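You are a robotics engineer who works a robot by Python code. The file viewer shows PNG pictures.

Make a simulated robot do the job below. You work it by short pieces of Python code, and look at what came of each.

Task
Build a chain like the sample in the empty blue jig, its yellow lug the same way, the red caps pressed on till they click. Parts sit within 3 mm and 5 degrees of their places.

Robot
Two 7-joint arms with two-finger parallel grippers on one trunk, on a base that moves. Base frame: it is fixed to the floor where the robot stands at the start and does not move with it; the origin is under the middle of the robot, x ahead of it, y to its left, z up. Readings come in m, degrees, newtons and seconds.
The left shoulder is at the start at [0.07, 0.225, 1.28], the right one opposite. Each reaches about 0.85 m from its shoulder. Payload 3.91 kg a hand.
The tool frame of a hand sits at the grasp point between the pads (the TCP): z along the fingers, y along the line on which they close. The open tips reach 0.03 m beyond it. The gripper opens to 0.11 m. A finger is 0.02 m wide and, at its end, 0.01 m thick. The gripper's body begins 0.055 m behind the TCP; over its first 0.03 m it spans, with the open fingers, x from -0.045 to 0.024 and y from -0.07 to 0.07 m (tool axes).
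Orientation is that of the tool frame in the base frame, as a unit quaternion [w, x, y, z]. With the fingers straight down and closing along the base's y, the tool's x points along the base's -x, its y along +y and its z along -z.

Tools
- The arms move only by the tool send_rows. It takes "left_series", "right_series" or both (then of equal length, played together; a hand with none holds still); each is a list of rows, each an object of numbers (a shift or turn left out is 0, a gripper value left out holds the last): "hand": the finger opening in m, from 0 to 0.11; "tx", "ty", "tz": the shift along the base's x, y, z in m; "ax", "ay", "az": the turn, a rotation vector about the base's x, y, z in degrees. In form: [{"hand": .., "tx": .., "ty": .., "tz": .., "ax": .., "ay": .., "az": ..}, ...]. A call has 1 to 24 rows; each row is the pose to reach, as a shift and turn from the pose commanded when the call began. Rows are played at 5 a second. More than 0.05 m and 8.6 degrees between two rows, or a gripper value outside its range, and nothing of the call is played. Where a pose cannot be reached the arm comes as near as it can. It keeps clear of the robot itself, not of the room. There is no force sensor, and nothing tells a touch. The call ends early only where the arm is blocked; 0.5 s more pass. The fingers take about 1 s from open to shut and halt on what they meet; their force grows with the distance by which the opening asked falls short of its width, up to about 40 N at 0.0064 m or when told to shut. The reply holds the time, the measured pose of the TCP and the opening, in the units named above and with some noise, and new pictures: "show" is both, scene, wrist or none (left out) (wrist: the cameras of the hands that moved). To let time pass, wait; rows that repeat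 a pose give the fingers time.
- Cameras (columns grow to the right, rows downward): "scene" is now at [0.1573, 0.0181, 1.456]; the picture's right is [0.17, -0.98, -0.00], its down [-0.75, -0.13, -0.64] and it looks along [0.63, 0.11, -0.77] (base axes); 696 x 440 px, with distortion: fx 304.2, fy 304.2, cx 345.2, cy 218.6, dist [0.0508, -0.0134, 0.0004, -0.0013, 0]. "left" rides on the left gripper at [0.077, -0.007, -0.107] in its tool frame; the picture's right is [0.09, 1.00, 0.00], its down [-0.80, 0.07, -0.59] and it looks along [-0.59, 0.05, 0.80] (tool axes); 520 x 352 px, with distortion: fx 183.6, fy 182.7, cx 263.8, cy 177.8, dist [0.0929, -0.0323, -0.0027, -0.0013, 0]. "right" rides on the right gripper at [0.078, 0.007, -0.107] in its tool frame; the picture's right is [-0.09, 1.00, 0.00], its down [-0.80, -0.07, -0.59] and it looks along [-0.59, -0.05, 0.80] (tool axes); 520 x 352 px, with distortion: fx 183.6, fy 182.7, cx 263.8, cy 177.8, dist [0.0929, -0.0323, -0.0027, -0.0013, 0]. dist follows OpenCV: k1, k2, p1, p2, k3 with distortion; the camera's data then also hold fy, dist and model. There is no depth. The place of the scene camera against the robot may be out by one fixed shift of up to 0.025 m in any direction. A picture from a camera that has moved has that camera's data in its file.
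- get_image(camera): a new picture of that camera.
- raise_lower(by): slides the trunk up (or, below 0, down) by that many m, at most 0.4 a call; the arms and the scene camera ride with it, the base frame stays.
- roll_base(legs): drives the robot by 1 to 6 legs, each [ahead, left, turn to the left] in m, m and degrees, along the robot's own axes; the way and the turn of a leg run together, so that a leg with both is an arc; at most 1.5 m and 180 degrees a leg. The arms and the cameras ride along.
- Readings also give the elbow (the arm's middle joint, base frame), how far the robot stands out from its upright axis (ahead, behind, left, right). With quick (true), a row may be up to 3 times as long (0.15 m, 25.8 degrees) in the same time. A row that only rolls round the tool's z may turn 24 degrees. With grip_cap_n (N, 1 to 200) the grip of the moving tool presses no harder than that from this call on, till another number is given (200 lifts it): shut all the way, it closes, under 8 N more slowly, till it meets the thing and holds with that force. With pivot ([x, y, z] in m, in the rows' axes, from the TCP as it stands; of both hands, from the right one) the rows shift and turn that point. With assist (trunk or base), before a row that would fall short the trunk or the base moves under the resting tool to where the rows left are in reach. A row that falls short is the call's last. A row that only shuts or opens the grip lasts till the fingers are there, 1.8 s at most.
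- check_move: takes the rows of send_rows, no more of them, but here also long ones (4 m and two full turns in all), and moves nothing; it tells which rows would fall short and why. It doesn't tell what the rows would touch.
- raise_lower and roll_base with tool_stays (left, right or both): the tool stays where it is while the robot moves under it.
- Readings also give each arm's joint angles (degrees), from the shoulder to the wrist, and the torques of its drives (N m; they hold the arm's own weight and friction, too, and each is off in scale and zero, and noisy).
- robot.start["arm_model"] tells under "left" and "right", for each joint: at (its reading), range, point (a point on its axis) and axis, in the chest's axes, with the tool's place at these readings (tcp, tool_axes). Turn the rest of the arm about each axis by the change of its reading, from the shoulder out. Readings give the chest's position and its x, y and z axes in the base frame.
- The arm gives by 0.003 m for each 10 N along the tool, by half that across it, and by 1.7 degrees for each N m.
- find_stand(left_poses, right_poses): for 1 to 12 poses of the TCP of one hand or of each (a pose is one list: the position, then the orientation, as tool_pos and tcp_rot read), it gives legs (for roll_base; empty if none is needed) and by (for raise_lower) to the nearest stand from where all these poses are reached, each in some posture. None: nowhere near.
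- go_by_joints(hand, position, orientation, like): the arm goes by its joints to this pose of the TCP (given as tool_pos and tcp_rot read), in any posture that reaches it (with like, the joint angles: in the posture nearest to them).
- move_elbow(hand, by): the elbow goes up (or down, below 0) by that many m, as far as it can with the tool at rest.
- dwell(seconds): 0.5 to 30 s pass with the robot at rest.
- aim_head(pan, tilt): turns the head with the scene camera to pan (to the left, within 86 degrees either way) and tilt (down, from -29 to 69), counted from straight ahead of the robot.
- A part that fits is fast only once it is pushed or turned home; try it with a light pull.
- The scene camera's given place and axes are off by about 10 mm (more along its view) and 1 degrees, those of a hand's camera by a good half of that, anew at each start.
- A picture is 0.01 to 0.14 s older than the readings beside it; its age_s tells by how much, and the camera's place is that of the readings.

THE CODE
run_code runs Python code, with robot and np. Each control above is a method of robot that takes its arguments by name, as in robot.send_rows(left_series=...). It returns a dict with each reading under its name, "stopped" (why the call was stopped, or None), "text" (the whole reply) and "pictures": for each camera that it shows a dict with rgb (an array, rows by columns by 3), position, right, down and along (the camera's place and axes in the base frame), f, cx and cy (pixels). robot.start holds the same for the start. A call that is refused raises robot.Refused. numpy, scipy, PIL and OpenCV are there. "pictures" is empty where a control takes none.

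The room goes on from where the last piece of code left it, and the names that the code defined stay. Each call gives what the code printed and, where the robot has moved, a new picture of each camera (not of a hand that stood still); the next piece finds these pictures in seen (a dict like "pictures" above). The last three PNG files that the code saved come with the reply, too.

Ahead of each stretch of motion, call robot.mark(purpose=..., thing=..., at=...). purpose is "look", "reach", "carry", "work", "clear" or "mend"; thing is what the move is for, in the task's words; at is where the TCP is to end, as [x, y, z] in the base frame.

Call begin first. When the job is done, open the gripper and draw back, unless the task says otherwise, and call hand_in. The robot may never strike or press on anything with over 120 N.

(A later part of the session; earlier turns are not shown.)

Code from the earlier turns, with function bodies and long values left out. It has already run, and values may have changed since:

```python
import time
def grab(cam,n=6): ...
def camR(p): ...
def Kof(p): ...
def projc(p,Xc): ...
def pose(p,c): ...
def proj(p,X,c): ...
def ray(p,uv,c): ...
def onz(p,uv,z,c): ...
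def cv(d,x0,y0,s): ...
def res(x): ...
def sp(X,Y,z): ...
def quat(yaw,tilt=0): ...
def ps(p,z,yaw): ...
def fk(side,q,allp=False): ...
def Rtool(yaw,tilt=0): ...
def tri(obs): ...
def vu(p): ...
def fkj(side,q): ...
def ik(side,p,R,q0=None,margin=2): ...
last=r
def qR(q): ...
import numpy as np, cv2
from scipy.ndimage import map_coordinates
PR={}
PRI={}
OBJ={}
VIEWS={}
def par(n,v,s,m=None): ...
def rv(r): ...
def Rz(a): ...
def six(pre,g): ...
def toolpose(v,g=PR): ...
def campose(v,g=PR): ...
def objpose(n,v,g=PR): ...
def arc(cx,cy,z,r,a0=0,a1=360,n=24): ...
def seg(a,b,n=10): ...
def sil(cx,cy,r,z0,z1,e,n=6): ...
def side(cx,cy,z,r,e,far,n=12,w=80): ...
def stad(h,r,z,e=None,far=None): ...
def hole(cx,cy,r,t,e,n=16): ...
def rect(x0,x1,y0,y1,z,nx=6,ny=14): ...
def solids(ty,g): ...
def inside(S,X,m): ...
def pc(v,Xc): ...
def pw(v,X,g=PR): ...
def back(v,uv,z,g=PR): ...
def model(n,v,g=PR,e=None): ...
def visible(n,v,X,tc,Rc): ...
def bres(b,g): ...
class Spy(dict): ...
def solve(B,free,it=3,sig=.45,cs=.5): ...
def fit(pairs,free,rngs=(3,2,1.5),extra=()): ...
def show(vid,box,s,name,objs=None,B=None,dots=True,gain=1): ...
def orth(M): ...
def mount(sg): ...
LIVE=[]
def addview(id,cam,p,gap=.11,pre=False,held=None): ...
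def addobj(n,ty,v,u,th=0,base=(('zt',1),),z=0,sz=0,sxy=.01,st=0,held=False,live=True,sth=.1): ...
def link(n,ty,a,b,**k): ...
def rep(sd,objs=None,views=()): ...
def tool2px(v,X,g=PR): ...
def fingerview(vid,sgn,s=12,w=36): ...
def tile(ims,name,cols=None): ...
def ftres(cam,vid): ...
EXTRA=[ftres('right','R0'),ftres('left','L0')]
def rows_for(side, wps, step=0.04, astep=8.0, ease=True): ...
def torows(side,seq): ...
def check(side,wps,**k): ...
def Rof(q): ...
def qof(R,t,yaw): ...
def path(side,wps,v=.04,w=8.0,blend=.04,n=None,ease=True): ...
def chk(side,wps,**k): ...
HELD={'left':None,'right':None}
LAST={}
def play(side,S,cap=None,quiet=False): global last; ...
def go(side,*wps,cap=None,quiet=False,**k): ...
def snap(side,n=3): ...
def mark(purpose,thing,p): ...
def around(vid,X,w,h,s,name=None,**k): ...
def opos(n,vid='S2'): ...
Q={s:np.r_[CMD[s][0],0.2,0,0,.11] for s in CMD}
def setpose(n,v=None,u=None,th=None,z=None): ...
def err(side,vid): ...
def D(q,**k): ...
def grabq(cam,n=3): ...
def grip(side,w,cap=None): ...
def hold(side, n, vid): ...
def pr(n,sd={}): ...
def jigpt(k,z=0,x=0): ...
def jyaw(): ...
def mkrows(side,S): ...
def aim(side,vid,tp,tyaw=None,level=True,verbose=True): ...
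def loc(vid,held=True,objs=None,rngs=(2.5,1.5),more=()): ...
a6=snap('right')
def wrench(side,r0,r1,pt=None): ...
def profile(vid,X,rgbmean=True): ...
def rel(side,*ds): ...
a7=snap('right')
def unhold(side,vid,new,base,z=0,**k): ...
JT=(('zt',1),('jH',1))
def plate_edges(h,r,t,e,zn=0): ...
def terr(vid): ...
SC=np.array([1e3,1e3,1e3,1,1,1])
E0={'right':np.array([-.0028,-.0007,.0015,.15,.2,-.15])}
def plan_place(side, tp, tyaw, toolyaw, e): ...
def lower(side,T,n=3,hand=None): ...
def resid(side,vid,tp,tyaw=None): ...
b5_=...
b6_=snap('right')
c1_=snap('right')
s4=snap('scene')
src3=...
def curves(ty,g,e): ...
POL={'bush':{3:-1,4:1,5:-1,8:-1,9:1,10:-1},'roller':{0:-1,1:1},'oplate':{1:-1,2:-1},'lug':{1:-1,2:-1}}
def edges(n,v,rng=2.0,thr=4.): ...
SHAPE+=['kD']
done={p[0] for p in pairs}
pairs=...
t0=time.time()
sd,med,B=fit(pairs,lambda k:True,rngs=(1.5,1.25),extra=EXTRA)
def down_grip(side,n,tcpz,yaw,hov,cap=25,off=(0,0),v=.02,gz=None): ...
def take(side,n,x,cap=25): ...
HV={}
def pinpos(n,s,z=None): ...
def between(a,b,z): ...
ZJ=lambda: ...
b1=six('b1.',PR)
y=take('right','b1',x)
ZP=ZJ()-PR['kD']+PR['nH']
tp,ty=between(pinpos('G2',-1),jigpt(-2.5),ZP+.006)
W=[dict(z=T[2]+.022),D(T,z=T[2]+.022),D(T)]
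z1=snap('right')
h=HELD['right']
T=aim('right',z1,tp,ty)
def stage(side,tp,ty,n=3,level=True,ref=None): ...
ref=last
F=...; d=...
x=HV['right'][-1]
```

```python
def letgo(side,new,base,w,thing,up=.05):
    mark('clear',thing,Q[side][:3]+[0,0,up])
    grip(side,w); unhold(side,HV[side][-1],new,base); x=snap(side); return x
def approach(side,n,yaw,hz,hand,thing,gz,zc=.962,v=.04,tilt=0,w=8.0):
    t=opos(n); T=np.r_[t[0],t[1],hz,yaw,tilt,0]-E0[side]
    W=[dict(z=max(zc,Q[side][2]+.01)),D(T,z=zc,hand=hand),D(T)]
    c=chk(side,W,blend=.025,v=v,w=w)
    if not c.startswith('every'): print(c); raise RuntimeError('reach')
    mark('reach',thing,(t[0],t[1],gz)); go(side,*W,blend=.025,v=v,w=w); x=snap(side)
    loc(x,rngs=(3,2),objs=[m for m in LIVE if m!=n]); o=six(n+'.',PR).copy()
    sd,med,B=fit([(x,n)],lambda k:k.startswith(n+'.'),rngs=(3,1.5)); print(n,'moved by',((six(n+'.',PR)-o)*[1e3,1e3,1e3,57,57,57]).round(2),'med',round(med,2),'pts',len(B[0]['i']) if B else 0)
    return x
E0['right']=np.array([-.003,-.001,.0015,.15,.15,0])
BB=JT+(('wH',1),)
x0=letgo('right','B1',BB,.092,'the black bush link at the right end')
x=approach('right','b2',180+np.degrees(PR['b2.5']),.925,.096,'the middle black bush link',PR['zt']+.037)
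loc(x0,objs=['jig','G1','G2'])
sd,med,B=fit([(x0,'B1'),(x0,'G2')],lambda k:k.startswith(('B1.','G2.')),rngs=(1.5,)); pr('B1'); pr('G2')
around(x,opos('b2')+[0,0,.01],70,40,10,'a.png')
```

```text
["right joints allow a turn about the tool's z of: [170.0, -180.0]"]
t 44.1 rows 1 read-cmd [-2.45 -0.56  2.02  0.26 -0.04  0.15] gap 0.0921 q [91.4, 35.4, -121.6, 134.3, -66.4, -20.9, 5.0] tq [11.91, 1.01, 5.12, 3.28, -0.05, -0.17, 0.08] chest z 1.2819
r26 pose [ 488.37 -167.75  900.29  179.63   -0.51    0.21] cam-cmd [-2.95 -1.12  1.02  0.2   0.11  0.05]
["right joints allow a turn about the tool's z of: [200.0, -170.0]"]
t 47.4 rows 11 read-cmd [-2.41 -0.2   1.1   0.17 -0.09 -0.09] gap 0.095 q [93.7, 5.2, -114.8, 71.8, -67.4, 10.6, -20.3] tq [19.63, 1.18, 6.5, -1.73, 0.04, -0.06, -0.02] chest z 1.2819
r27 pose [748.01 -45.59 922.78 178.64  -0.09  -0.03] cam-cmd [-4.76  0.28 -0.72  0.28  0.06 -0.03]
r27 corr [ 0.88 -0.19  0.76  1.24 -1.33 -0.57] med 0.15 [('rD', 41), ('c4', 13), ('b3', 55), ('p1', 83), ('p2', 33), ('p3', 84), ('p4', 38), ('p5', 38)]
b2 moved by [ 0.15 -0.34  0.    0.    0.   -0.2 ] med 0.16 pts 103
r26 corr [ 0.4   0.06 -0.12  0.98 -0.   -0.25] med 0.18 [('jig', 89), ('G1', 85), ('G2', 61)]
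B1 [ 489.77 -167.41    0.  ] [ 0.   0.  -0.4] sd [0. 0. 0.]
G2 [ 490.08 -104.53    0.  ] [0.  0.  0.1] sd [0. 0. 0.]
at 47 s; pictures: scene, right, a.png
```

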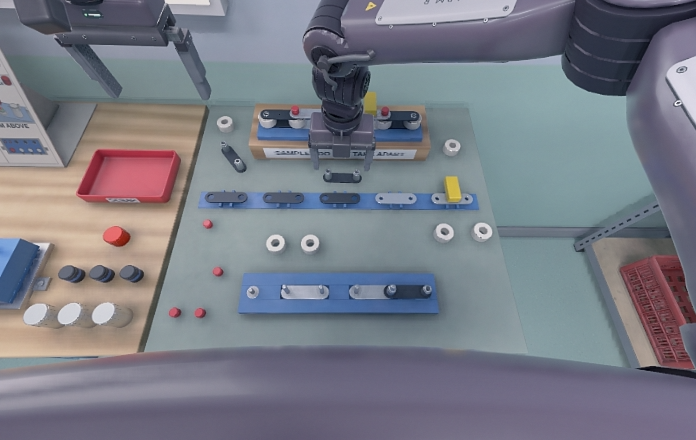

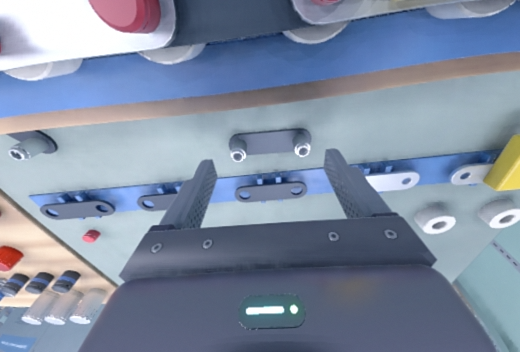

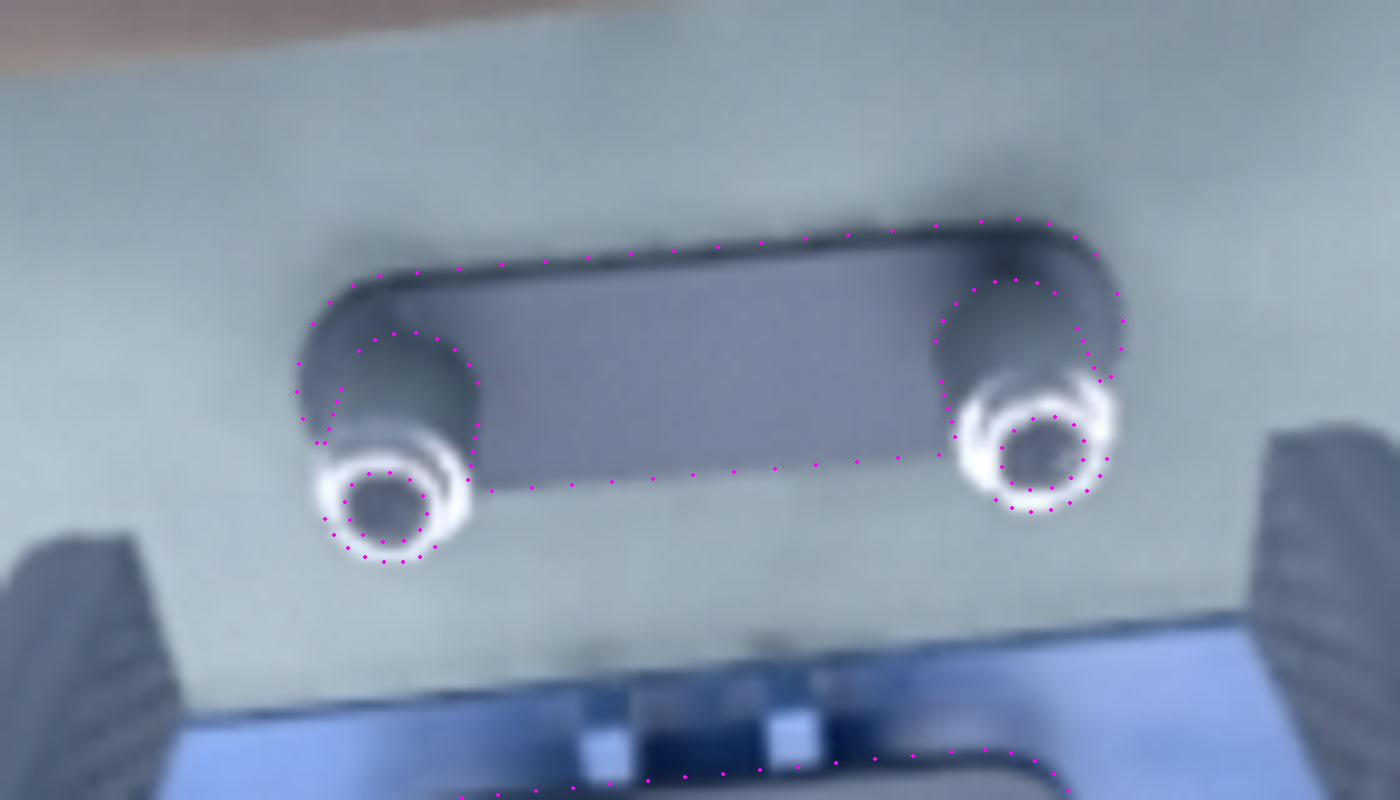

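```python
POL['bush'].pop(5); POL['bush'].pop(10)
def carry(side,tp,ty,toolyaw,thing,seatz,zc=None,v=.035,e=None,w=8.0,mid=()):
    T=plan_place(side,tp,ty,toolyaw,E0[side] if e is None else e); zc=zc or T[2]+.022
    W=[dict(z=zc)]+list(mid)+[D(T,z=zc),D(T)]
    c=chk(side,W,blend=.018,v=v,w=w)
    if not c.startswith('every'): print(c); raise RuntimeError('reach')
    h=HELD[side]; mark('carry',thing,np.r_[tp[:2],seatz-PR[h+'.2']])
    go(side,*W,blend=.018,v=v,w=w); x=snap(side); loc(x,more=[(k,h) for k in HV[side][-2:]]); HV[side].append(x); aim(side,x,tp,ty); return x
x=down_grip('right','b2',PR['zt']+.037,180+np.degrees(PR['b2.5']),x)
y=take('right','b2',x); h=HELD['right']
tp,ty=between(pinpos('G1',-1),pinpos('G2',1),ZP+.006); print(tp,ty)
z1=carry('right',tp,ty,180,'the middle black bush link, onto the two middle pins',ZJ(),e=np.array([-.003,-.0003,.0012,.15,.15,0]))
sd,med,B=fit([(z1,'G1'),(z1,'G2'),(z1,'B1')],lambda k:k.startswith(('G1.','G2.','B1.')),rngs=(1.5,)); pr('G1'); pr('G2'); pr('B1')
tp,ty=between(pinpos('G1',-1),pinpos('G2',1),ZP+.006); aim('right',z1,tp,ty)
around(z1,opos(h,z1)-[0,0,.015],90,50,8,'a.png')
```

```text
["right joints allow a turn about the tool's z of: [210.0, -170.0]"]
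t 49.1 rows 3 read-cmd [-2.09 -1.08  1.53  0.12  0.04  0.01] gap 0.095 q [89.7, 3.8, -116.7, 67.9, -64.6, 9.1, -21.5] tq [19.84, 1.0, 5.84, -1.31, 0.07, 0.0, -0.07] chest z 1.2819
r28 pose [750.95 -46.29 887.29 178.13  -0.17  -0.09] cam-cmd [-2.4   0.47  2.02  0.06 -0.02 -0.09]
r28 corr [-0.23 -1.61 -0.15 -1.02  0.28 -0.14] med 0.15 [('c4', 9), ('b2', 117), ('b3', 18), ('p1', 77), ('p2', 6), ('p3', 19), ('p4', 11), ('p5', 35)]
err [-2.64 -1.14  1.87  0.05 -0.   -0.03]
["right joints allow a turn about the tool's z of: [210.0, -170.0]"]
t 50.2 rows 1 read-cmd [-1.97 -1.01  1.83  0.12  0.06  0.24] gap 0.0774 q [89.7, 3.6, -116.8, 67.4, -64.8, 9.4, -21.7] tq [19.18, 1.32, 6.17, -1.23, 0.18, -0.14, -0.01] chest z 1.282
hb2 [  0.92  -0.64 -37.36] [   0.03   -0.15 -179.81] sd [0. 0. 0.]
r29 pose [751.47 -47.63 888.27 178.17   0.13   0.08] cam-cmd [-1.88 -0.88  3.    0.1   0.28  0.08]
r29 corr [-0.57  0.05 -0.83 -0.21 -0.38  0.16] med 0.14 [('c4', 9), ('b3', 18), ('p1', 75), ('p2', 8), ('p3', 20), ('p4', 14), ('p5', 35), ('hb2', 105)]
hb2 [  0.28  -0.12 -37.41] [  -0.06   -0.01 -179.73] sd [0.15 0.08 0.22]
[ 0.4896 -0.0415  0.9102] 0.7153176260244954
["right joints allow a turn about the tool's z of: [150.0, -210.0]"]
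t 53.1 rows 12 read-cmd [-2.82 -1.41  3.22 -0.26 -0.06  0.08] gap 0.0774 q [101.1, 7.2, -112.5, 125.8, -66.7, -3.3, 26.0] tq [13.92, 1.94, 6.55, 0.93, -0.04, -0.03, 0.07] chest z 1.2808
r30 pose [490.16 -43.14 950.17 180.1   -0.16   0.12] cam-cmd [-2.75 -1.83  3.79 -0.2  -0.    0.06]
r30 corr [-0.15  0.55 -0.47  0.23  0.31 -0.09] med 0.18 [('jig', 147), ('rA', 52), ('rB', 47), ('c1', 30), ('c2', 30), ('c3', 30), ('G2', 63), ('G1', 85), ('B1', 104), ('hb2', 97)]
hb2 [  0.33  -0.2  -37.61] [  -0.12    0.09 -179.74] sd [0.12 0.07 0.19]
part - target: mm [ 0.14 -0.92  1.92] yaw -0.36 tilt [ 0.02 -0.23] | tool-cmd [-2.9  -1.28  3.32 -0.2   0.02  0.04]
G1 [489.59  21.4    0.  ] [ 0.    0.   -0.43] sd [0. 0. 0.]
G2 [ 489.99 -104.26    0.  ] [0.   0.   0.39] sd [0. 0. 0.]
B1 [ 489.84 -167.69    0.  ] [ 0.    0.   -0.29] sd [0. 0. 0.]
part - target: mm [ 0.21 -1.03  1.92] yaw -0.04 tilt [ 0.02 -0.23] | tool-cmd [-2.9  -1.28  3.32 -0.2   0.02  0.04]
at 53 s; pictures: scene, right, a.png
```

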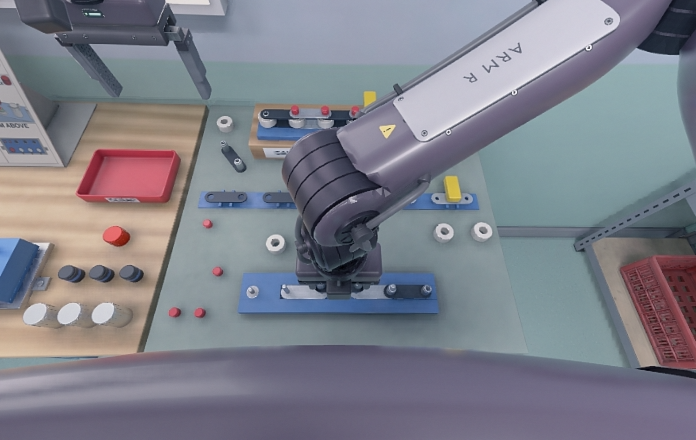

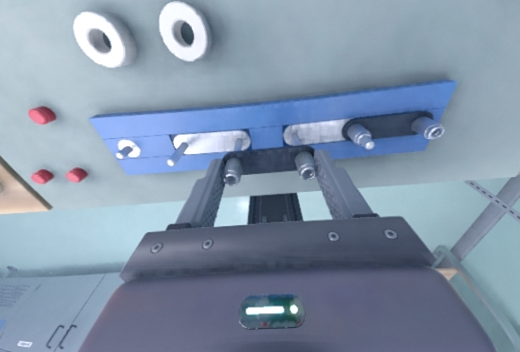

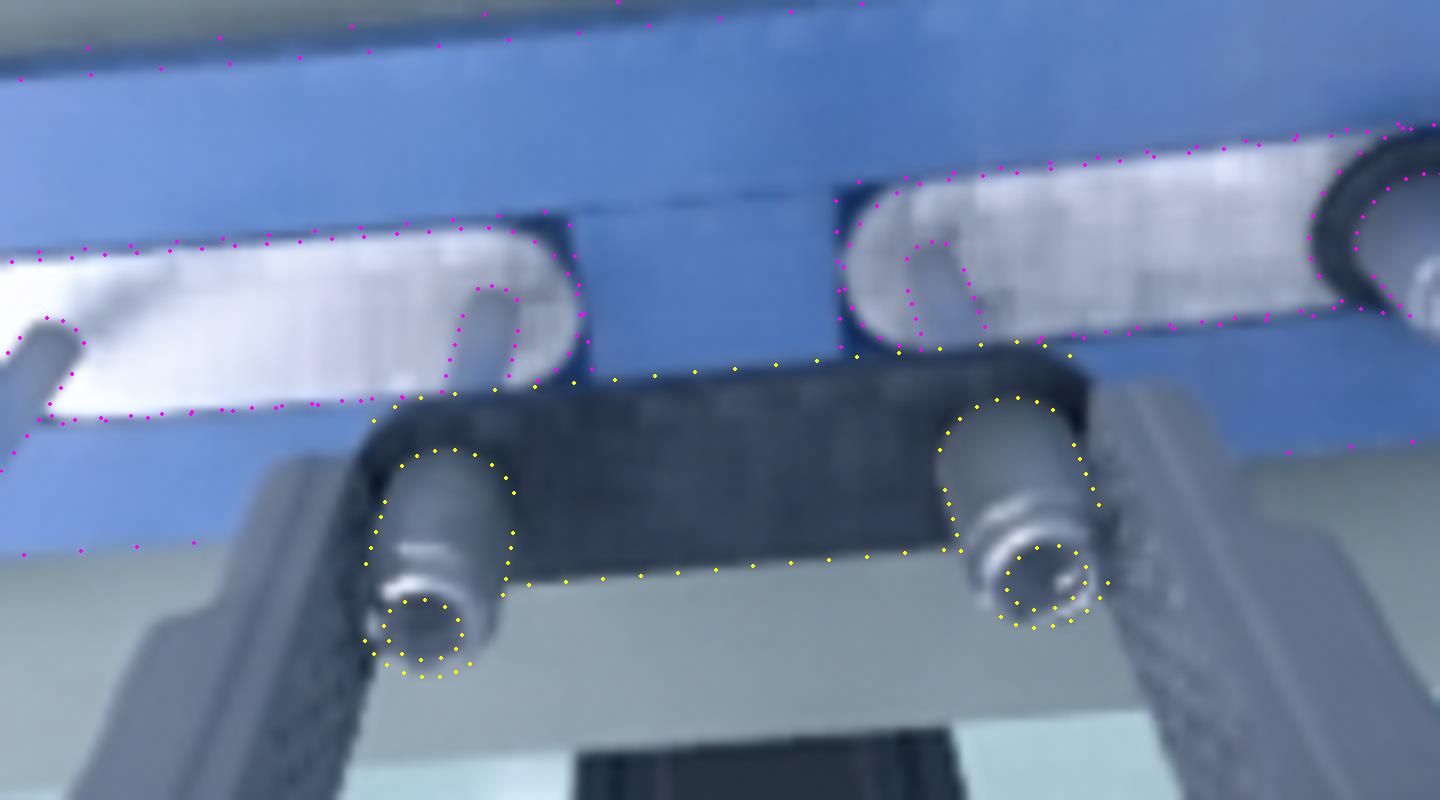

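```python
ref=last
d,F=stage('right',np.r_[tp[:2]-[0,.0003],ZP-.003],ty,n=4,ref=ref)
if d[2]<1.5 and F[2]<5:
    d,F=stage('right',np.r_[tp[:2],ZJ()+.0008],ty,n=6,ref=ref)
x=HV['right'][-1]; around(x,opos(h,x),70,45,10,'a.png')
```

```text
["right joints allow a turn about the tool's z of: [150.0, -210.0]"]
t 54.3 rows 4 read-cmd [-2.69 -1.03  2.64 -0.19 -0.29  0.06] gap 0.0774 q [99.6, 6.4, -114.0, 124.5, -65.9, -5.0, 25.1] tq [13.01, 1.8, 6.22, 0.5, 0.04, -0.1, -0.02] chest z 1.2807
r31 pose [490.15 -41.5  938.28 180.16  -0.07   0.23] cam-cmd [-2.7  -0.94  2.82 -0.17 -0.15  0.15]
r31 corr [-0.39  0.43 -0.65  2.52 -1.06  0.26] med 0.17 [('jig', 139), ('rA', 52), ('rB', 45), ('c1', 30), ('c2', 30), ('c3', 30), ('G2', 51), ('G1', 73), ('B1', 104), ('hb2', 94)]
hb2 [  0.43  -0.25 -37.81] [  -0.17    0.08 -179.77] sd [0.1  0.06 0.16]
part - target: mm [-0.15  0.84 -1.35] yaw 0.01 tilt [ 0.09 -0.22] | tool-cmd [-3.09 -0.51  2.17 -0.16 -0.21  0.  ]
F [-0.8 -1.4  3.4]
["right joints allow a turn about the tool's z of: [150.0, -200.0]"]
t 55.7 rows 6 read-cmd [-2.71 -1.54  2.96  0.17 -0.05 -0.08] gap 0.0774 q [95.2, 5.5, -118.5, 120.7, -63.0, -9.1, 21.3] tq [14.09, 1.98, 5.88, 1.98, -0.21, -0.04, 0.02] chest z 1.2807
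r32 pose [491.92 -43.35 902.   180.63   0.3    0.05] cam-cmd [-1.23 -2.29  2.96  0.3   0.01 -0.12]
r32 corr [-1.47  1.11 -0.42 -1.42  1.04  0.02] med 0.19 [('jig', 144), ('rA', 43), ('rB', 43), ('c1', 12), ('c2', 30), ('c3', 6), ('G2', 41), ('G1', 67), ('B1', 101), ('hb2', 77)]
hb2 [  0.49  -0.26 -37.92] [  -0.22   -0.01 -179.82] sd [0.09 0.05 0.15]
part - target: mm [ 0.15 -0.63  0.26] yaw 0.42 tilt [0.09 0.37] | tool-cmd [-2.7  -1.18  2.54  0.3   0.07 -0.04]
F [ 2.   3.6 -0.8]
at 56 s; pictures: scene, right, a.png
```

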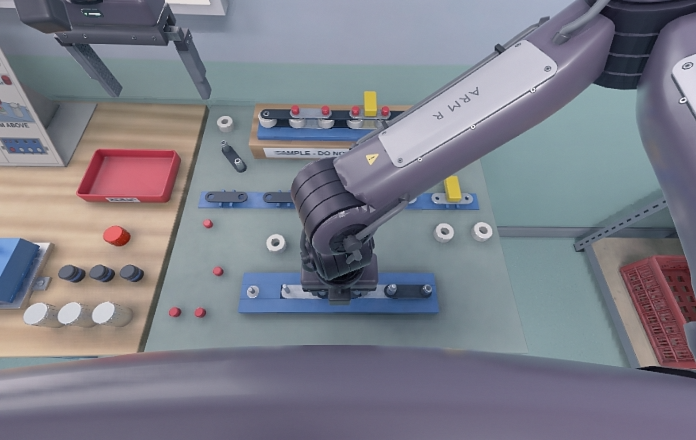

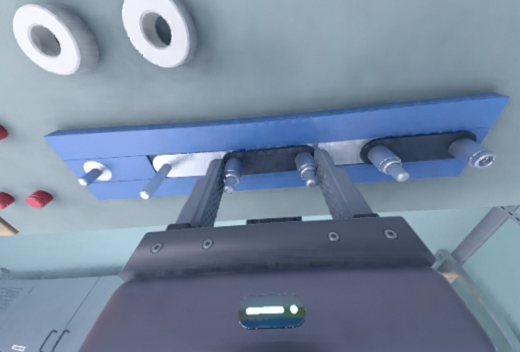

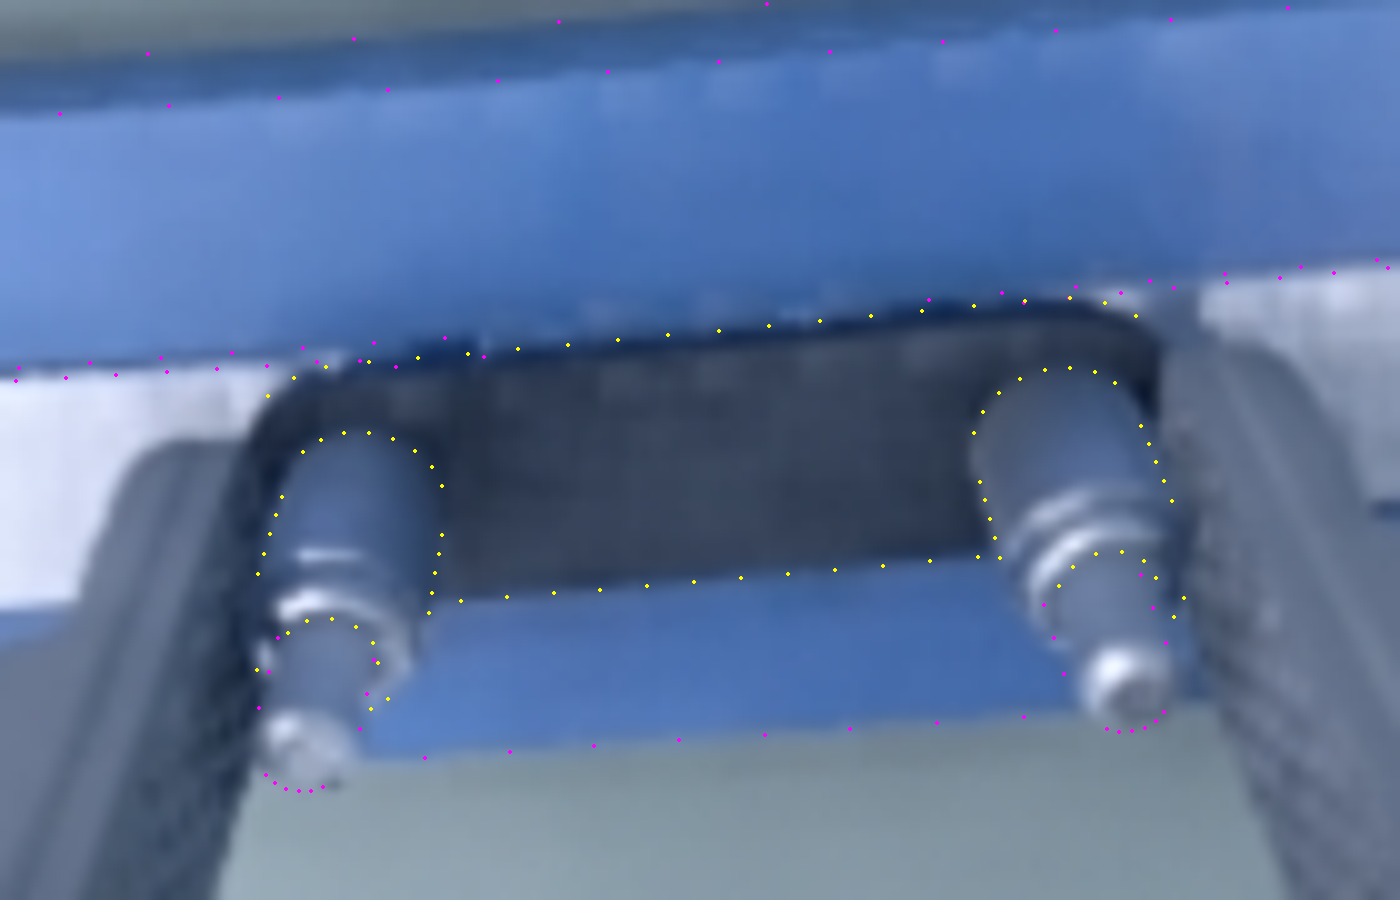

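```python
x0=letgo('right','B2',BB,.090,'the middle black bush link')
xr=approach('right','rC',180,.905,.056,'a white roller',PR['zt']+.033,zc=.958)
loc(x0,objs=['jig'])
s5=snap('scene')
b3=six('b3.',PR); print(b3, Q['left'])
E0['left']=np.array([-.001,0,.001,0,0,0])
for yaw in (np.degrees(b3[5]),np.degrees(b3[5])-180):
    print(yaw,chk('left',[dict(v=b3[0],u=b3[1],z=.97,yaw=yaw),dict(z=.887),dict(z=.97),dict(v=.49,u=.085,yaw=-180),dict(z=.90)]))
around(xr,opos('rC'),70,40,8,'a.png')
```

```text
["right joints allow a turn about the tool's z of: [150.0, -200.0]"]
t 56.9 rows 1 read-cmd [-2.78 -2.65  2.96  0.17  0.19  0.  ] gap 0.0901 q [95.2, 5.4, -118.6, 120.5, -63.0, -9.1, 21.3] tq [13.59, 1.4, 6.47, 1.13, -0.02, 0.0, 0.01] chest z 1.2807
r33 pose [490.32 -42.34 901.58 180.67   0.44   0.15] cam-cmd [-2.82 -1.29  2.54  0.34  0.15 -0.01]
["right joints allow a turn about the tool's z of: [200.0, -150.0]"]
t 60.4 rows 10 read-cmd [-3.01  0.24 -0.   -0.05 -0.19  0.04] gap 0.0608 q [99.6, 50.0, -124.9, 117.6, -62.5, -7.3, -25.6] tq [13.57, -0.25, 6.33, 0.8, 0.1, -0.04, -0.02] chest z 1.2803
r34 pose [ 611.56 -253.91  904.22  179.93   -0.2     0.07] cam-cmd [-2.43 -1.11  0.72  0.08 -0.05  0.07]
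r34 corr [-0.61  0.97  0.06 -0.8   1.44 -0.27] med 0.23 [('jig', 46), ('rB', 31), ('rD', 52), ('p3', 18), ('p4', 84), ('p5', 71), ('G1', 52)]
rC moved by [-0.    0.15  0.    0.    0.    0.  ] med 0.21 pts 52
r33 corr [ 0.24 -0.23 -0.28 -1.06  0.06 -0.47] med 0.13 [('jig', 143)]
[ 0.7992  0.2034  0.      0.      0.     -0.9035] [0.7102 0.205  1.1421 0.2    0.     0.     0.11  ]
-51.76682481040913 every row is in reach
-231.76682481040913 every row is in reach
at 60 s; pictures: scene, right, a.png
```

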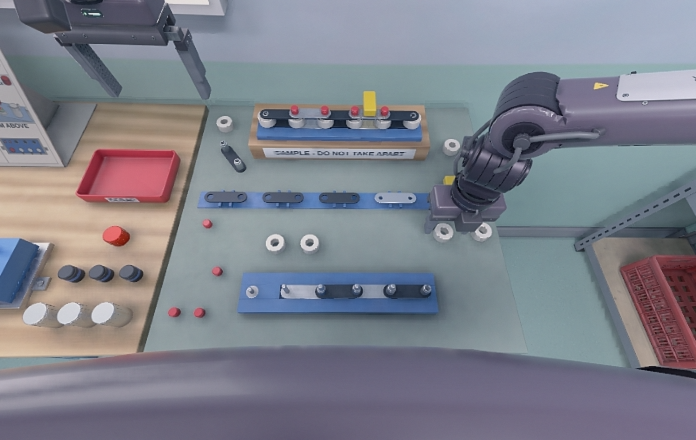

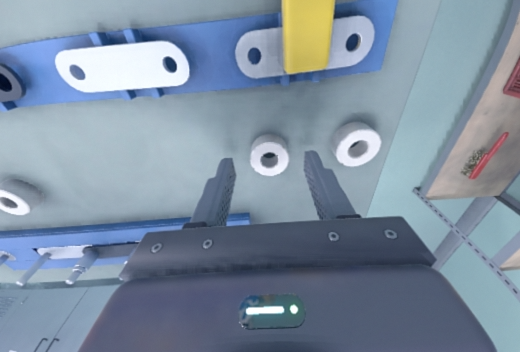

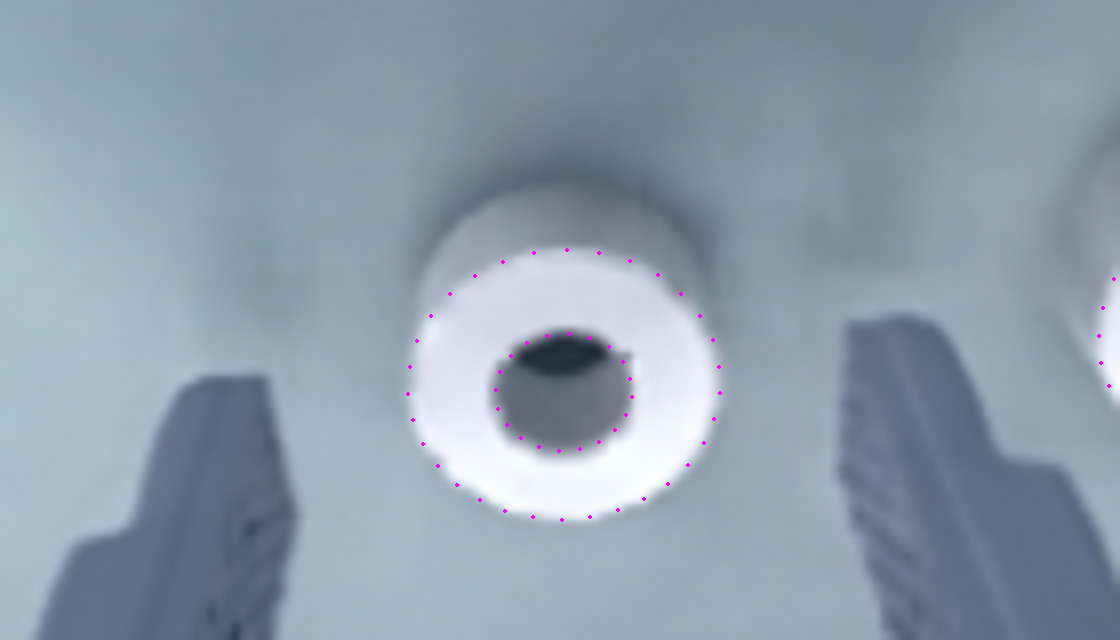

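```python
t=opos('b3'); yw=np.degrees(b3[5])
mark('reach','the black bush link at the left',(t[0],t[1],PR['zt']+.037))
go('left',dict(v=t[0]-.005,u=t[1],z=.985,yaw=yw+3,hand=.098),dict(v=t[0],z=.93,yaw=yw,hand=.096),blend=.04,v=.035)
xl=snap('left'); loc(xl,rngs=(4,2.5,1.5)); print((terr(xl)*SC).round(2))
around(xl,opos('b3')+[0,0,.01],130,70,6,'a.png')
```

```text
["left joints allow a turn about the tool's z of: [260.0, -100.0]"]
t 63.3 rows 9 read-cmd [-2.05 -1.37  2.1  -0.16 -0.47 -0.04] gap 0.096 q [99.0, 30.4, -124.1, 72.8, -63.8, 15.7, 81.5] tq [26.92, -1.76, 7.28, -5.16, -0.03, 0.17, 0.14] chest z 1.2813
l36 pose [796.73 202.2  931.55 -52.05  -0.18  -0.02] cam-cmd [-2.47 -1.18  1.55 -0.29 -0.18 -0.02]
l36 corr [ 1.06  0.97  0.01  0.43 -0.57  1.23] med 0.23 [('rE', 8), ('b3', 116), ('p1', 68), ('p2', 84), ('p3', 5)]
[-1.41 -0.21  1.56 -0.22 -0.18  0.02]
at 63 s; pictures: scene, right, left, a.png
```

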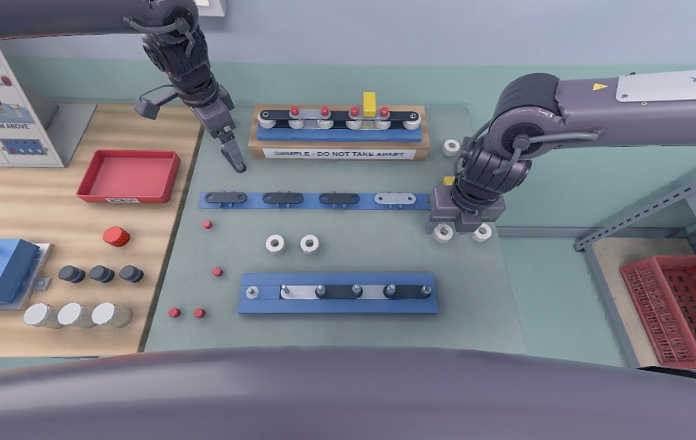

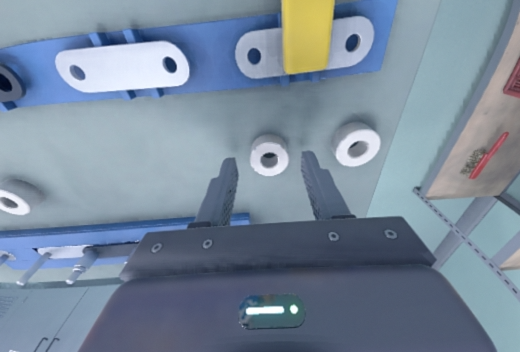

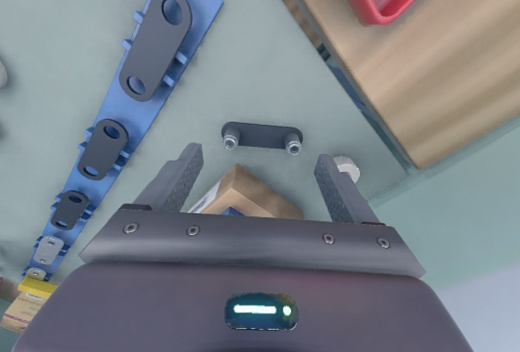

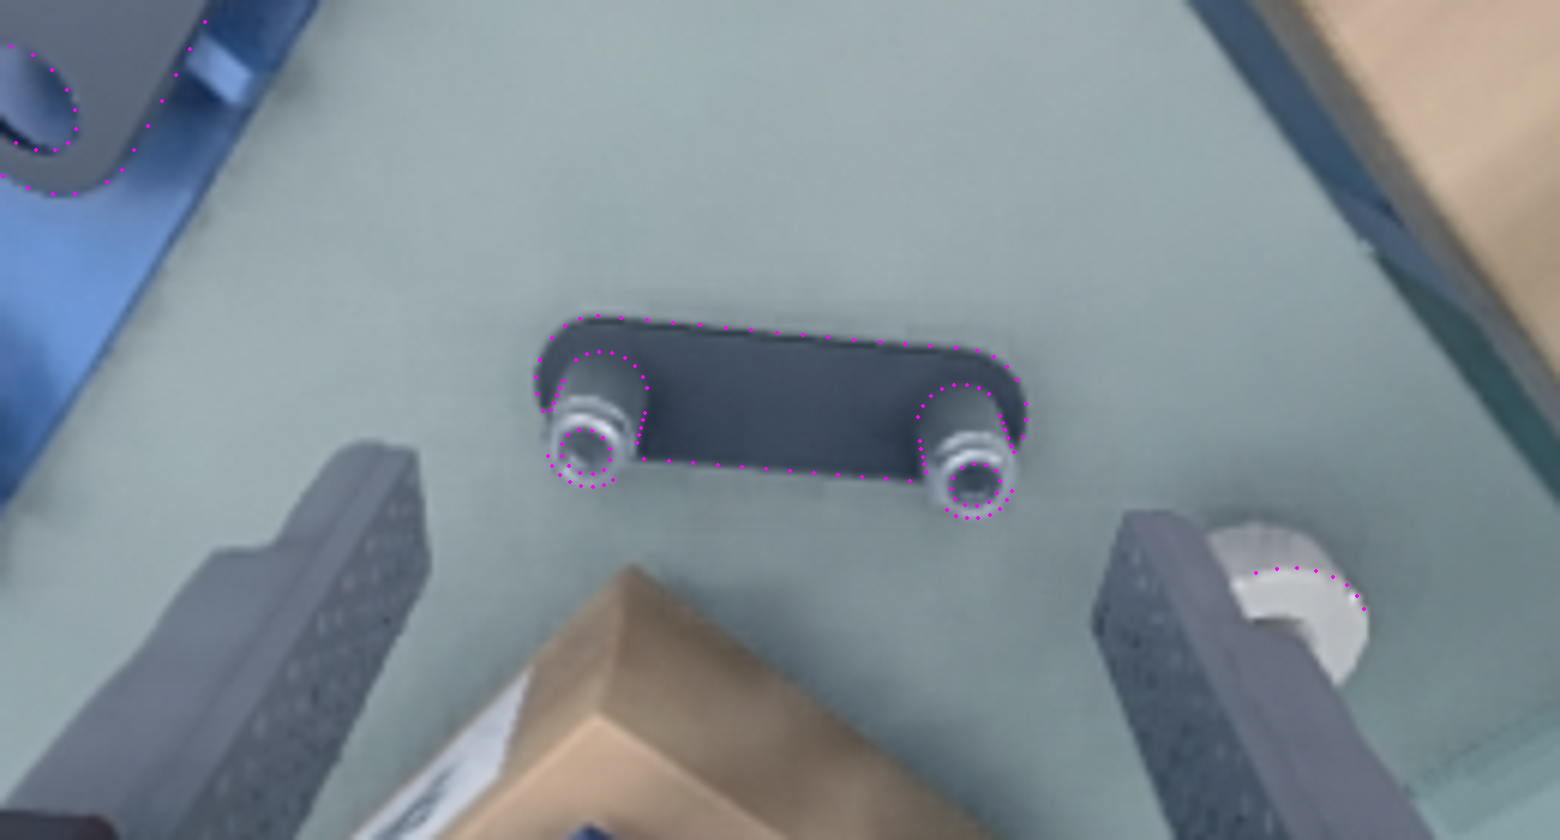

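```python
E0['left']=np.array([-.0015,-.0002,.0013,-.2,-.15,0])
x=down_grip('left','b3',PR['zt']+.037,yw,xl)
y=take('left','b3',x); h=HELD['left']
tp,ty=between(jigpt(2.5),pinpos('G1',1),ZP+.008); print(tp,ty)
z1=carry('left',tp,ty,-180,'the last black bush link, onto the left end pin and the chain pin',ZJ(),w=8.3)
around(z1,opos(h,z1)-[0,0,.015],130,60,6,'a.png')
```

```text
["left joints allow a turn about the tool's z of: [260.0, -100.0]"]
t 64.5 rows 4 read-cmd [-1.96  0.11  2.13 -0.01 -0.58 -0.15] gap 0.096 q [93.4, 28.6, -124.4, 68.3, -60.3, 14.3, 80.9] tq [27.57, -1.43, 6.46, -4.35, 0.11, 0.1, 0.16] chest z 1.2813
l37 pose [798.64 203.31 888.22 -51.47  -0.27  -0.11] cam-cmd [-2.02 -0.28  2.75  0.08 -0.42 -0.11]
l37 corr [ 0.09  1.03 -0.03  1.   -0.94 -0.15] med 0.25 [('b3', 118), ('p1', 58), ('p2', 64)]
err [-1.93  0.75  2.72  0.07 -0.43 -0.03]
["left joints allow a turn about the tool's z of: [260.0, -100.0]"]
t 65.8 rows 1 read-cmd [-2.06  0.96  5.43  0.1  -0.22  0.22] gap 0.0772 q [93.5, 28.9, -124.2, 68.9, -60.0, 13.6, 81.1] tq [25.9, -0.32, 5.38, -4.46, -0.3, 0.19, 0.02] chest z 1.2813
hb3 [  1.24  -0.2  -38.42] [ 0.03 -0.28 -0.29] sd [0. 0. 0.]
l38 pose [798.22 202.09 889.45 -51.57   0.01   0.27] cam-cmd [-2.44 -1.5   3.98 -0.02 -0.14  0.27]
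l38 corr [ 0.09  1.22 -0.9   0.75 -0.73  1.78] med 0.24 [('rE', 15), ('p1', 59), ('p2', 65), ('hb3', 109)]
hb3 [  0.67  -0.15 -39.09] [-0.07 -0.63 -0.13] sd [0.14 0.09 0.23]
[0.4899 0.0846 0.9122] -0.08789432349917965
["left joints allow a turn about the tool's z of: [190.0, -160.0]"]
t 70.2 rows 20 read-cmd [-2.52 -0.67  3.33 -0.1   0.14 -0.03] gap 0.0776 q [109.4, 30.5, -125.6, 140.8, -61.0, -8.6, 12.8] tq [16.42, -1.15, 6.15, 0.03, 0.2, 0.13, 0.12] chest z 1.2816
l39 pose [ 487.65   82.39  953.56 -179.86   -0.33    0.  ] cam-cmd [-3.97 -2.34  3.59 -0.11  0.15 -0.06]
l39 corr [ 1.15  1.32 -0.85  0.77 -1.54 -1.73] med 0.2 [('jig', 129), ('rA', 32), ('rB', 42), ('c1', 30), ('c2', 30), ('c3', 30), ('G2', 44), ('G1', 62), ('B1', 70), ('B2', 92), ('hb3', 103)]
hb3 [  0.72  -0.29 -39.22] [-0.09 -0.78 -0.05] sd [0.11 0.07 0.18]
part - target: mm [-1.52 -0.61  1.31] yaw 0.08 tilt [0.13 0.37] | tool-cmd [-2.82 -1.02  2.74 -0.2   0.06 -0.11]
at 70 s; pictures: scene, left, a.png
```

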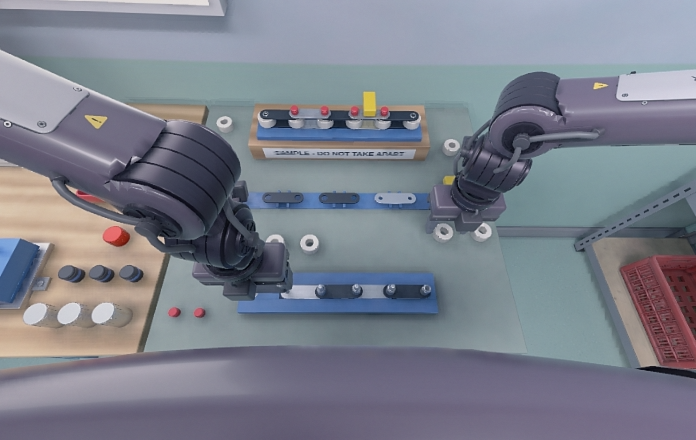

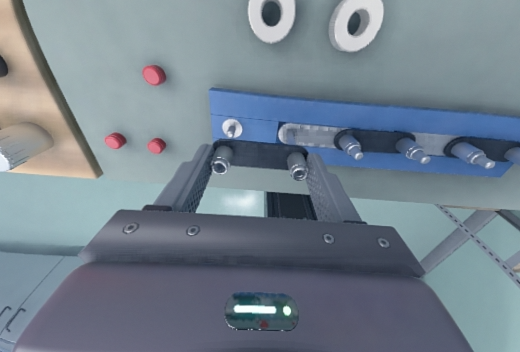

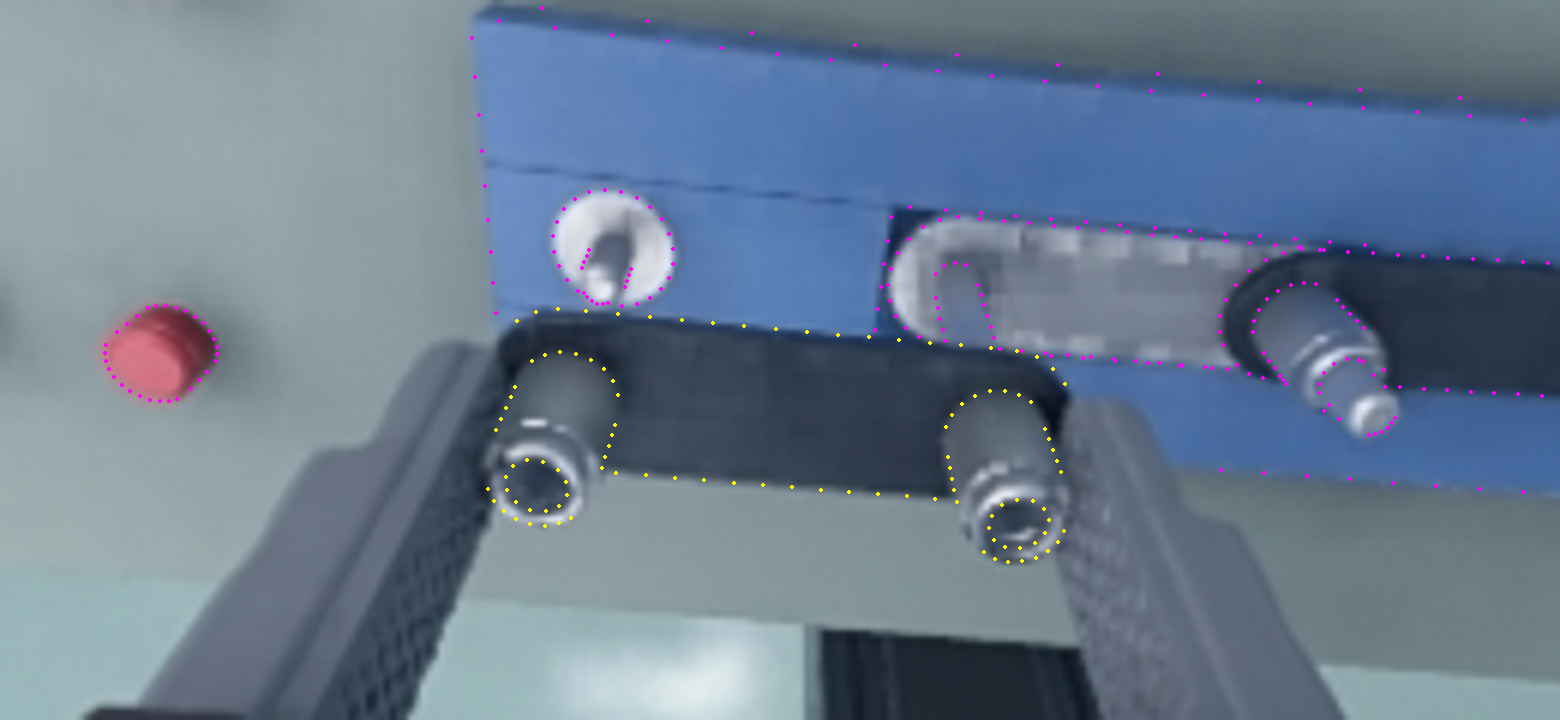

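```python
DONE={p[0] for p in pairs}
def ba(extra_objs=None,rngs=(1.4,),freeze=()):
    global pairs
    for x in VIEWS:
        if x not in DONE:
            pairs+=[(x,n) for n in VIEWS[x]['objs']]; DONE.add(x)
    pairs=[p for p in pairs if not (p[1][0].isupper())]
    sd,med,B=fit(pairs,lambda k:k not in freeze,rngs=rngs,extra=EXTRA); print('BA med',med); return sd
loc(s5,rngs=(2,))
pairs=[p for p in pairs if not (p[1][0].isupper())]
sd=ba(rngs=(1.5,1.25)); rep(sd,objs=['jig',h])
def refit(vids,names,rngs=(1.5,1.25)):
    sd,med,B=fit([(x,n) for x in vids for n in names if n in VIEWS[x]['objs']],lambda k:k.split('.')[0] in names,rngs=rngs)
    for n in names: pr(n,sd)
refit([z1,x0],['G1','G2','B1','B2'])
ZP=ZJ()-PR['kD']+PR['nH']
tp,ty=between(jigpt(2.5),pinpos('G1',1),ZP+.008); aim('left',z1,tp,ty)
ref=LAST['left']
d,F=stage('left',np.r_[tp[:2],ZP-.003],ty,n=4,ref=ref)
if d[2]<1.5 and F[2]<5:
    d,F=stage('left',np.r_[tp[:2],ZJ()+PR['jnH']-.004],ty,n=4,ref=ref)
    if d[2]<1.5 and F[2]<5:
        d,F=stage('left',np.r_[tp[:2],ZJ()+.0007],ty,n=3,ref=ref)
x=HV['left'][-1]; around(x,opos(h,x),70,45,10,'a.png')
```

```text
s35 corr [ 0.1   0.19  0.02  0.34 -0.11 -0.09] med 0.17 [('jig', 169), ('rA', 52), ('rB', 52), ('rC', 52), ('rD', 46), ('rE', 52), ('rF', 52), ('c1', 30), ('c2', 30), ('c3', 30), ('c4', 30), ('p1', 84), ('p2', 84), ('p3', 84), ('p4', 84), ('p5', 47), ('G2', 51), ('G1', 75), ('B1', 109), ('B2', 95)]
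BA med 0.1511384723679578
zt=850.50(0.25) pitch=62.93(0.03) rH=17.47(0.07) rR=17.96(0.01) rRi=7.84(0.01) cH=11.40(0.07) cR=7.66(0.02) pR=12.22(0.02) pT=3.35(0.08) nR=3.92(0.01) nRt=3.02(0.06) nH=43.26(0.17) bR=7.37(0.02) bH1=22.50(0.00) bH=27.21(0.08) bRi=4.21(0.02) bRn=6.06(0.04) iRh=6.56(0.02) oRh=4.28(0.02) jW=35.81(0.02) jL=179.71(0.08) jH=12.83(0.06) kW=13.14(0.03) kL=44.60(0.04) wH=0.52(0.05) wR=10.84(0.02) jnH=17.87(0.08) rackH=11.64(0.05) gEz=3.12(0.10) bEz=-0.26(0.08) gR=12.43(0.02) kD=2.76(0.00)
left [ 2.18 -2.56 -2.95 -1.44  5.1  -7.08] [0.16 0.24 0.26 0.92 0.65 0.6 ]
right [-3.35 -6.35 -8.31 -3.34 -3.3   5.84] [0.1  0.18 0.22 0.4  0.32 0.35]
scene [ 7.68  4.42  6.75 -5.58 15.54 -2.17] [0.45 0.44 0.37 0.74 0.76 0.63]
odo [np.float64(0.36), np.float64(-0.26), np.float64(0.32)]
jig [489.98 -41.79   0.  ] [0.   0.   0.05] 0.11 0.1
hb3 [  0.07  -0.26 -38.78] [-0.09 -0.53  0.07] 0.18 0.13
G1 [489.64  20.51   0.  ] [ 0.    0.   -0.43] sd [0.07 0.08 0.  ]
G2 [ 490.39 -104.81    0.  ] [0.   0.   0.04] sd [0.08 0.2  0.  ]
B1 [ 490.18 -168.79    0.  ] [ 0.    0.   -0.25] sd [0.05 0.07 0.  ]
B2 [489.75 -43.     0.  ] [0.   0.   0.85] sd [0.06 0.07 0.  ]
part - target: mm [-1.45 -0.46  2.45] yaw 0.09 tilt [0.08 0.16] | tool-cmd [-3.38 -1.69  3.09 -0.18  0.12 -0.06]
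["left joints allow a turn about the tool's z of: [190.0, -160.0]"]
t 71.3 rows 4 read-cmd [-2.31 -0.33  2.88 -0.01 -0.28 -0.15] gap 0.0776 q [104.3, 31.8, -124.6, 139.0, -62.9, -12.4, 10.7] tq [16.73, -1.8, 6.04, 0.42, -0.04, 0.22, 0.17] chest z 1.2821
l40 pose [ 488.85   85.1   939.85 -179.88   -0.78    0.  ] cam-cmd [-4.1  -0.13  3.33 -0.03 -0.14 -0.14]
l40 corr [ 0.69 -1.09 -0.49 -0.56 -0.5  -0.14] med 0.18 [('jig', 103), ('rA', 33), ('rB', 42), ('c1', 30), ('c2', 30), ('c3', 30), ('G2', 42), ('G1', 44), ('B1', 56), ('B2', 94), ('hb3', 107)]
hb3 [  0.12  -0.32 -38.85] [-0.11 -0.57  0.06] sd [0.08 0.05 0.14]
part - target: mm [ 0.11  0.55 -0.31] yaw 0.13 tilt [ 0.08 -0.24] | tool-cmd [-3.41 -1.23  2.84 -0.04 -0.17 -0.11]
F [ 1.6  2.3 -1.1]
["left joints allow a turn about the tool's z of: [180.0, -170.0]"]
t 72.9 rows 4 read-cmd [-3.67 -0.54  2.5   0.12 -0.51 -0.11] gap 0.0776 q [100.5, 30.4, -126.7, 136.1, -61.1, -16.0, 8.7] tq [17.4, -1.19, 6.5, 0.71, 0.58, 0.07, 0.08] chest z 1.2821
l41 pose [ 490.54   83.75  915.34 -179.88   -0.65    0.04] cam-cmd [-2.46 -0.99  2.13  0.09 -0.24 -0.19]
l41 corr [-0.86 -0.44  0.91  1.62 -0.23 -0.04] med 0.18 [('jig', 95), ('rA', 29), ('rB', 41), ('c1', 30), ('c2', 30), ('c3', 30), ('G2', 34), ('G1', 41), ('B1', 42), ('B2', 92), ('hb3', 103)]
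hb3 [  0.12  -0.33 -38.84] [-0.12 -0.59  0.05] sd [0.07 0.05 0.12]
part - target: mm [ 0.15 -0.07  0.21] yaw 0.13 tilt [ 0.18 -0.07] | tool-cmd [-3.32 -1.43  3.04  0.09 -0.26 -0.28]
F [ 0.9 -1.1 -3. ]
["left joints allow a turn about the tool's z of: [180.0, -170.0]"]
t 73.8 rows 3 read-cmd [-2.59 -1.38  3.87 -0.1   0.   -0.25] gap 0.0776 q [98.5, 30.1, -127.8, 134.2, -59.7, -17.5, 6.5] tq [15.12, -2.53, 6.28, 0.34, 1.41, -0.05, 0.15] chest z 1.2821
l42 pose [ 489.85   84.8   903.76 -180.12   -0.41    0.06] cam-cmd [-3.05 -0.14  3.93 -0.03 -0.08 -0.34]
l42 corr [-0.06 -1.29 -0.64 -0.15  0.33 -1.54] med 0.19 [('jig', 80), ('rA', 28), ('rB', 35), ('c1', 30), ('c2', 30), ('c3', 30), ('G2', 27), ('G1', 41), ('B1', 29), ('B2', 95), ('hb3', 95)]
hb3 [  0.2   -0.41 -38.9 ] [-0.1  -0.6   0.09] sd [0.08 0.05 0.13]
part - target: mm [0.   0.11 0.19] yaw -0.17 tilt [0.03 0.21] | tool-cmd [-3.11 -1.43  3.29 -0.11 -0.06 -0.33]
F [2.8 5.9 6.6]
at 74 s; pictures: scene, left, a.png
```

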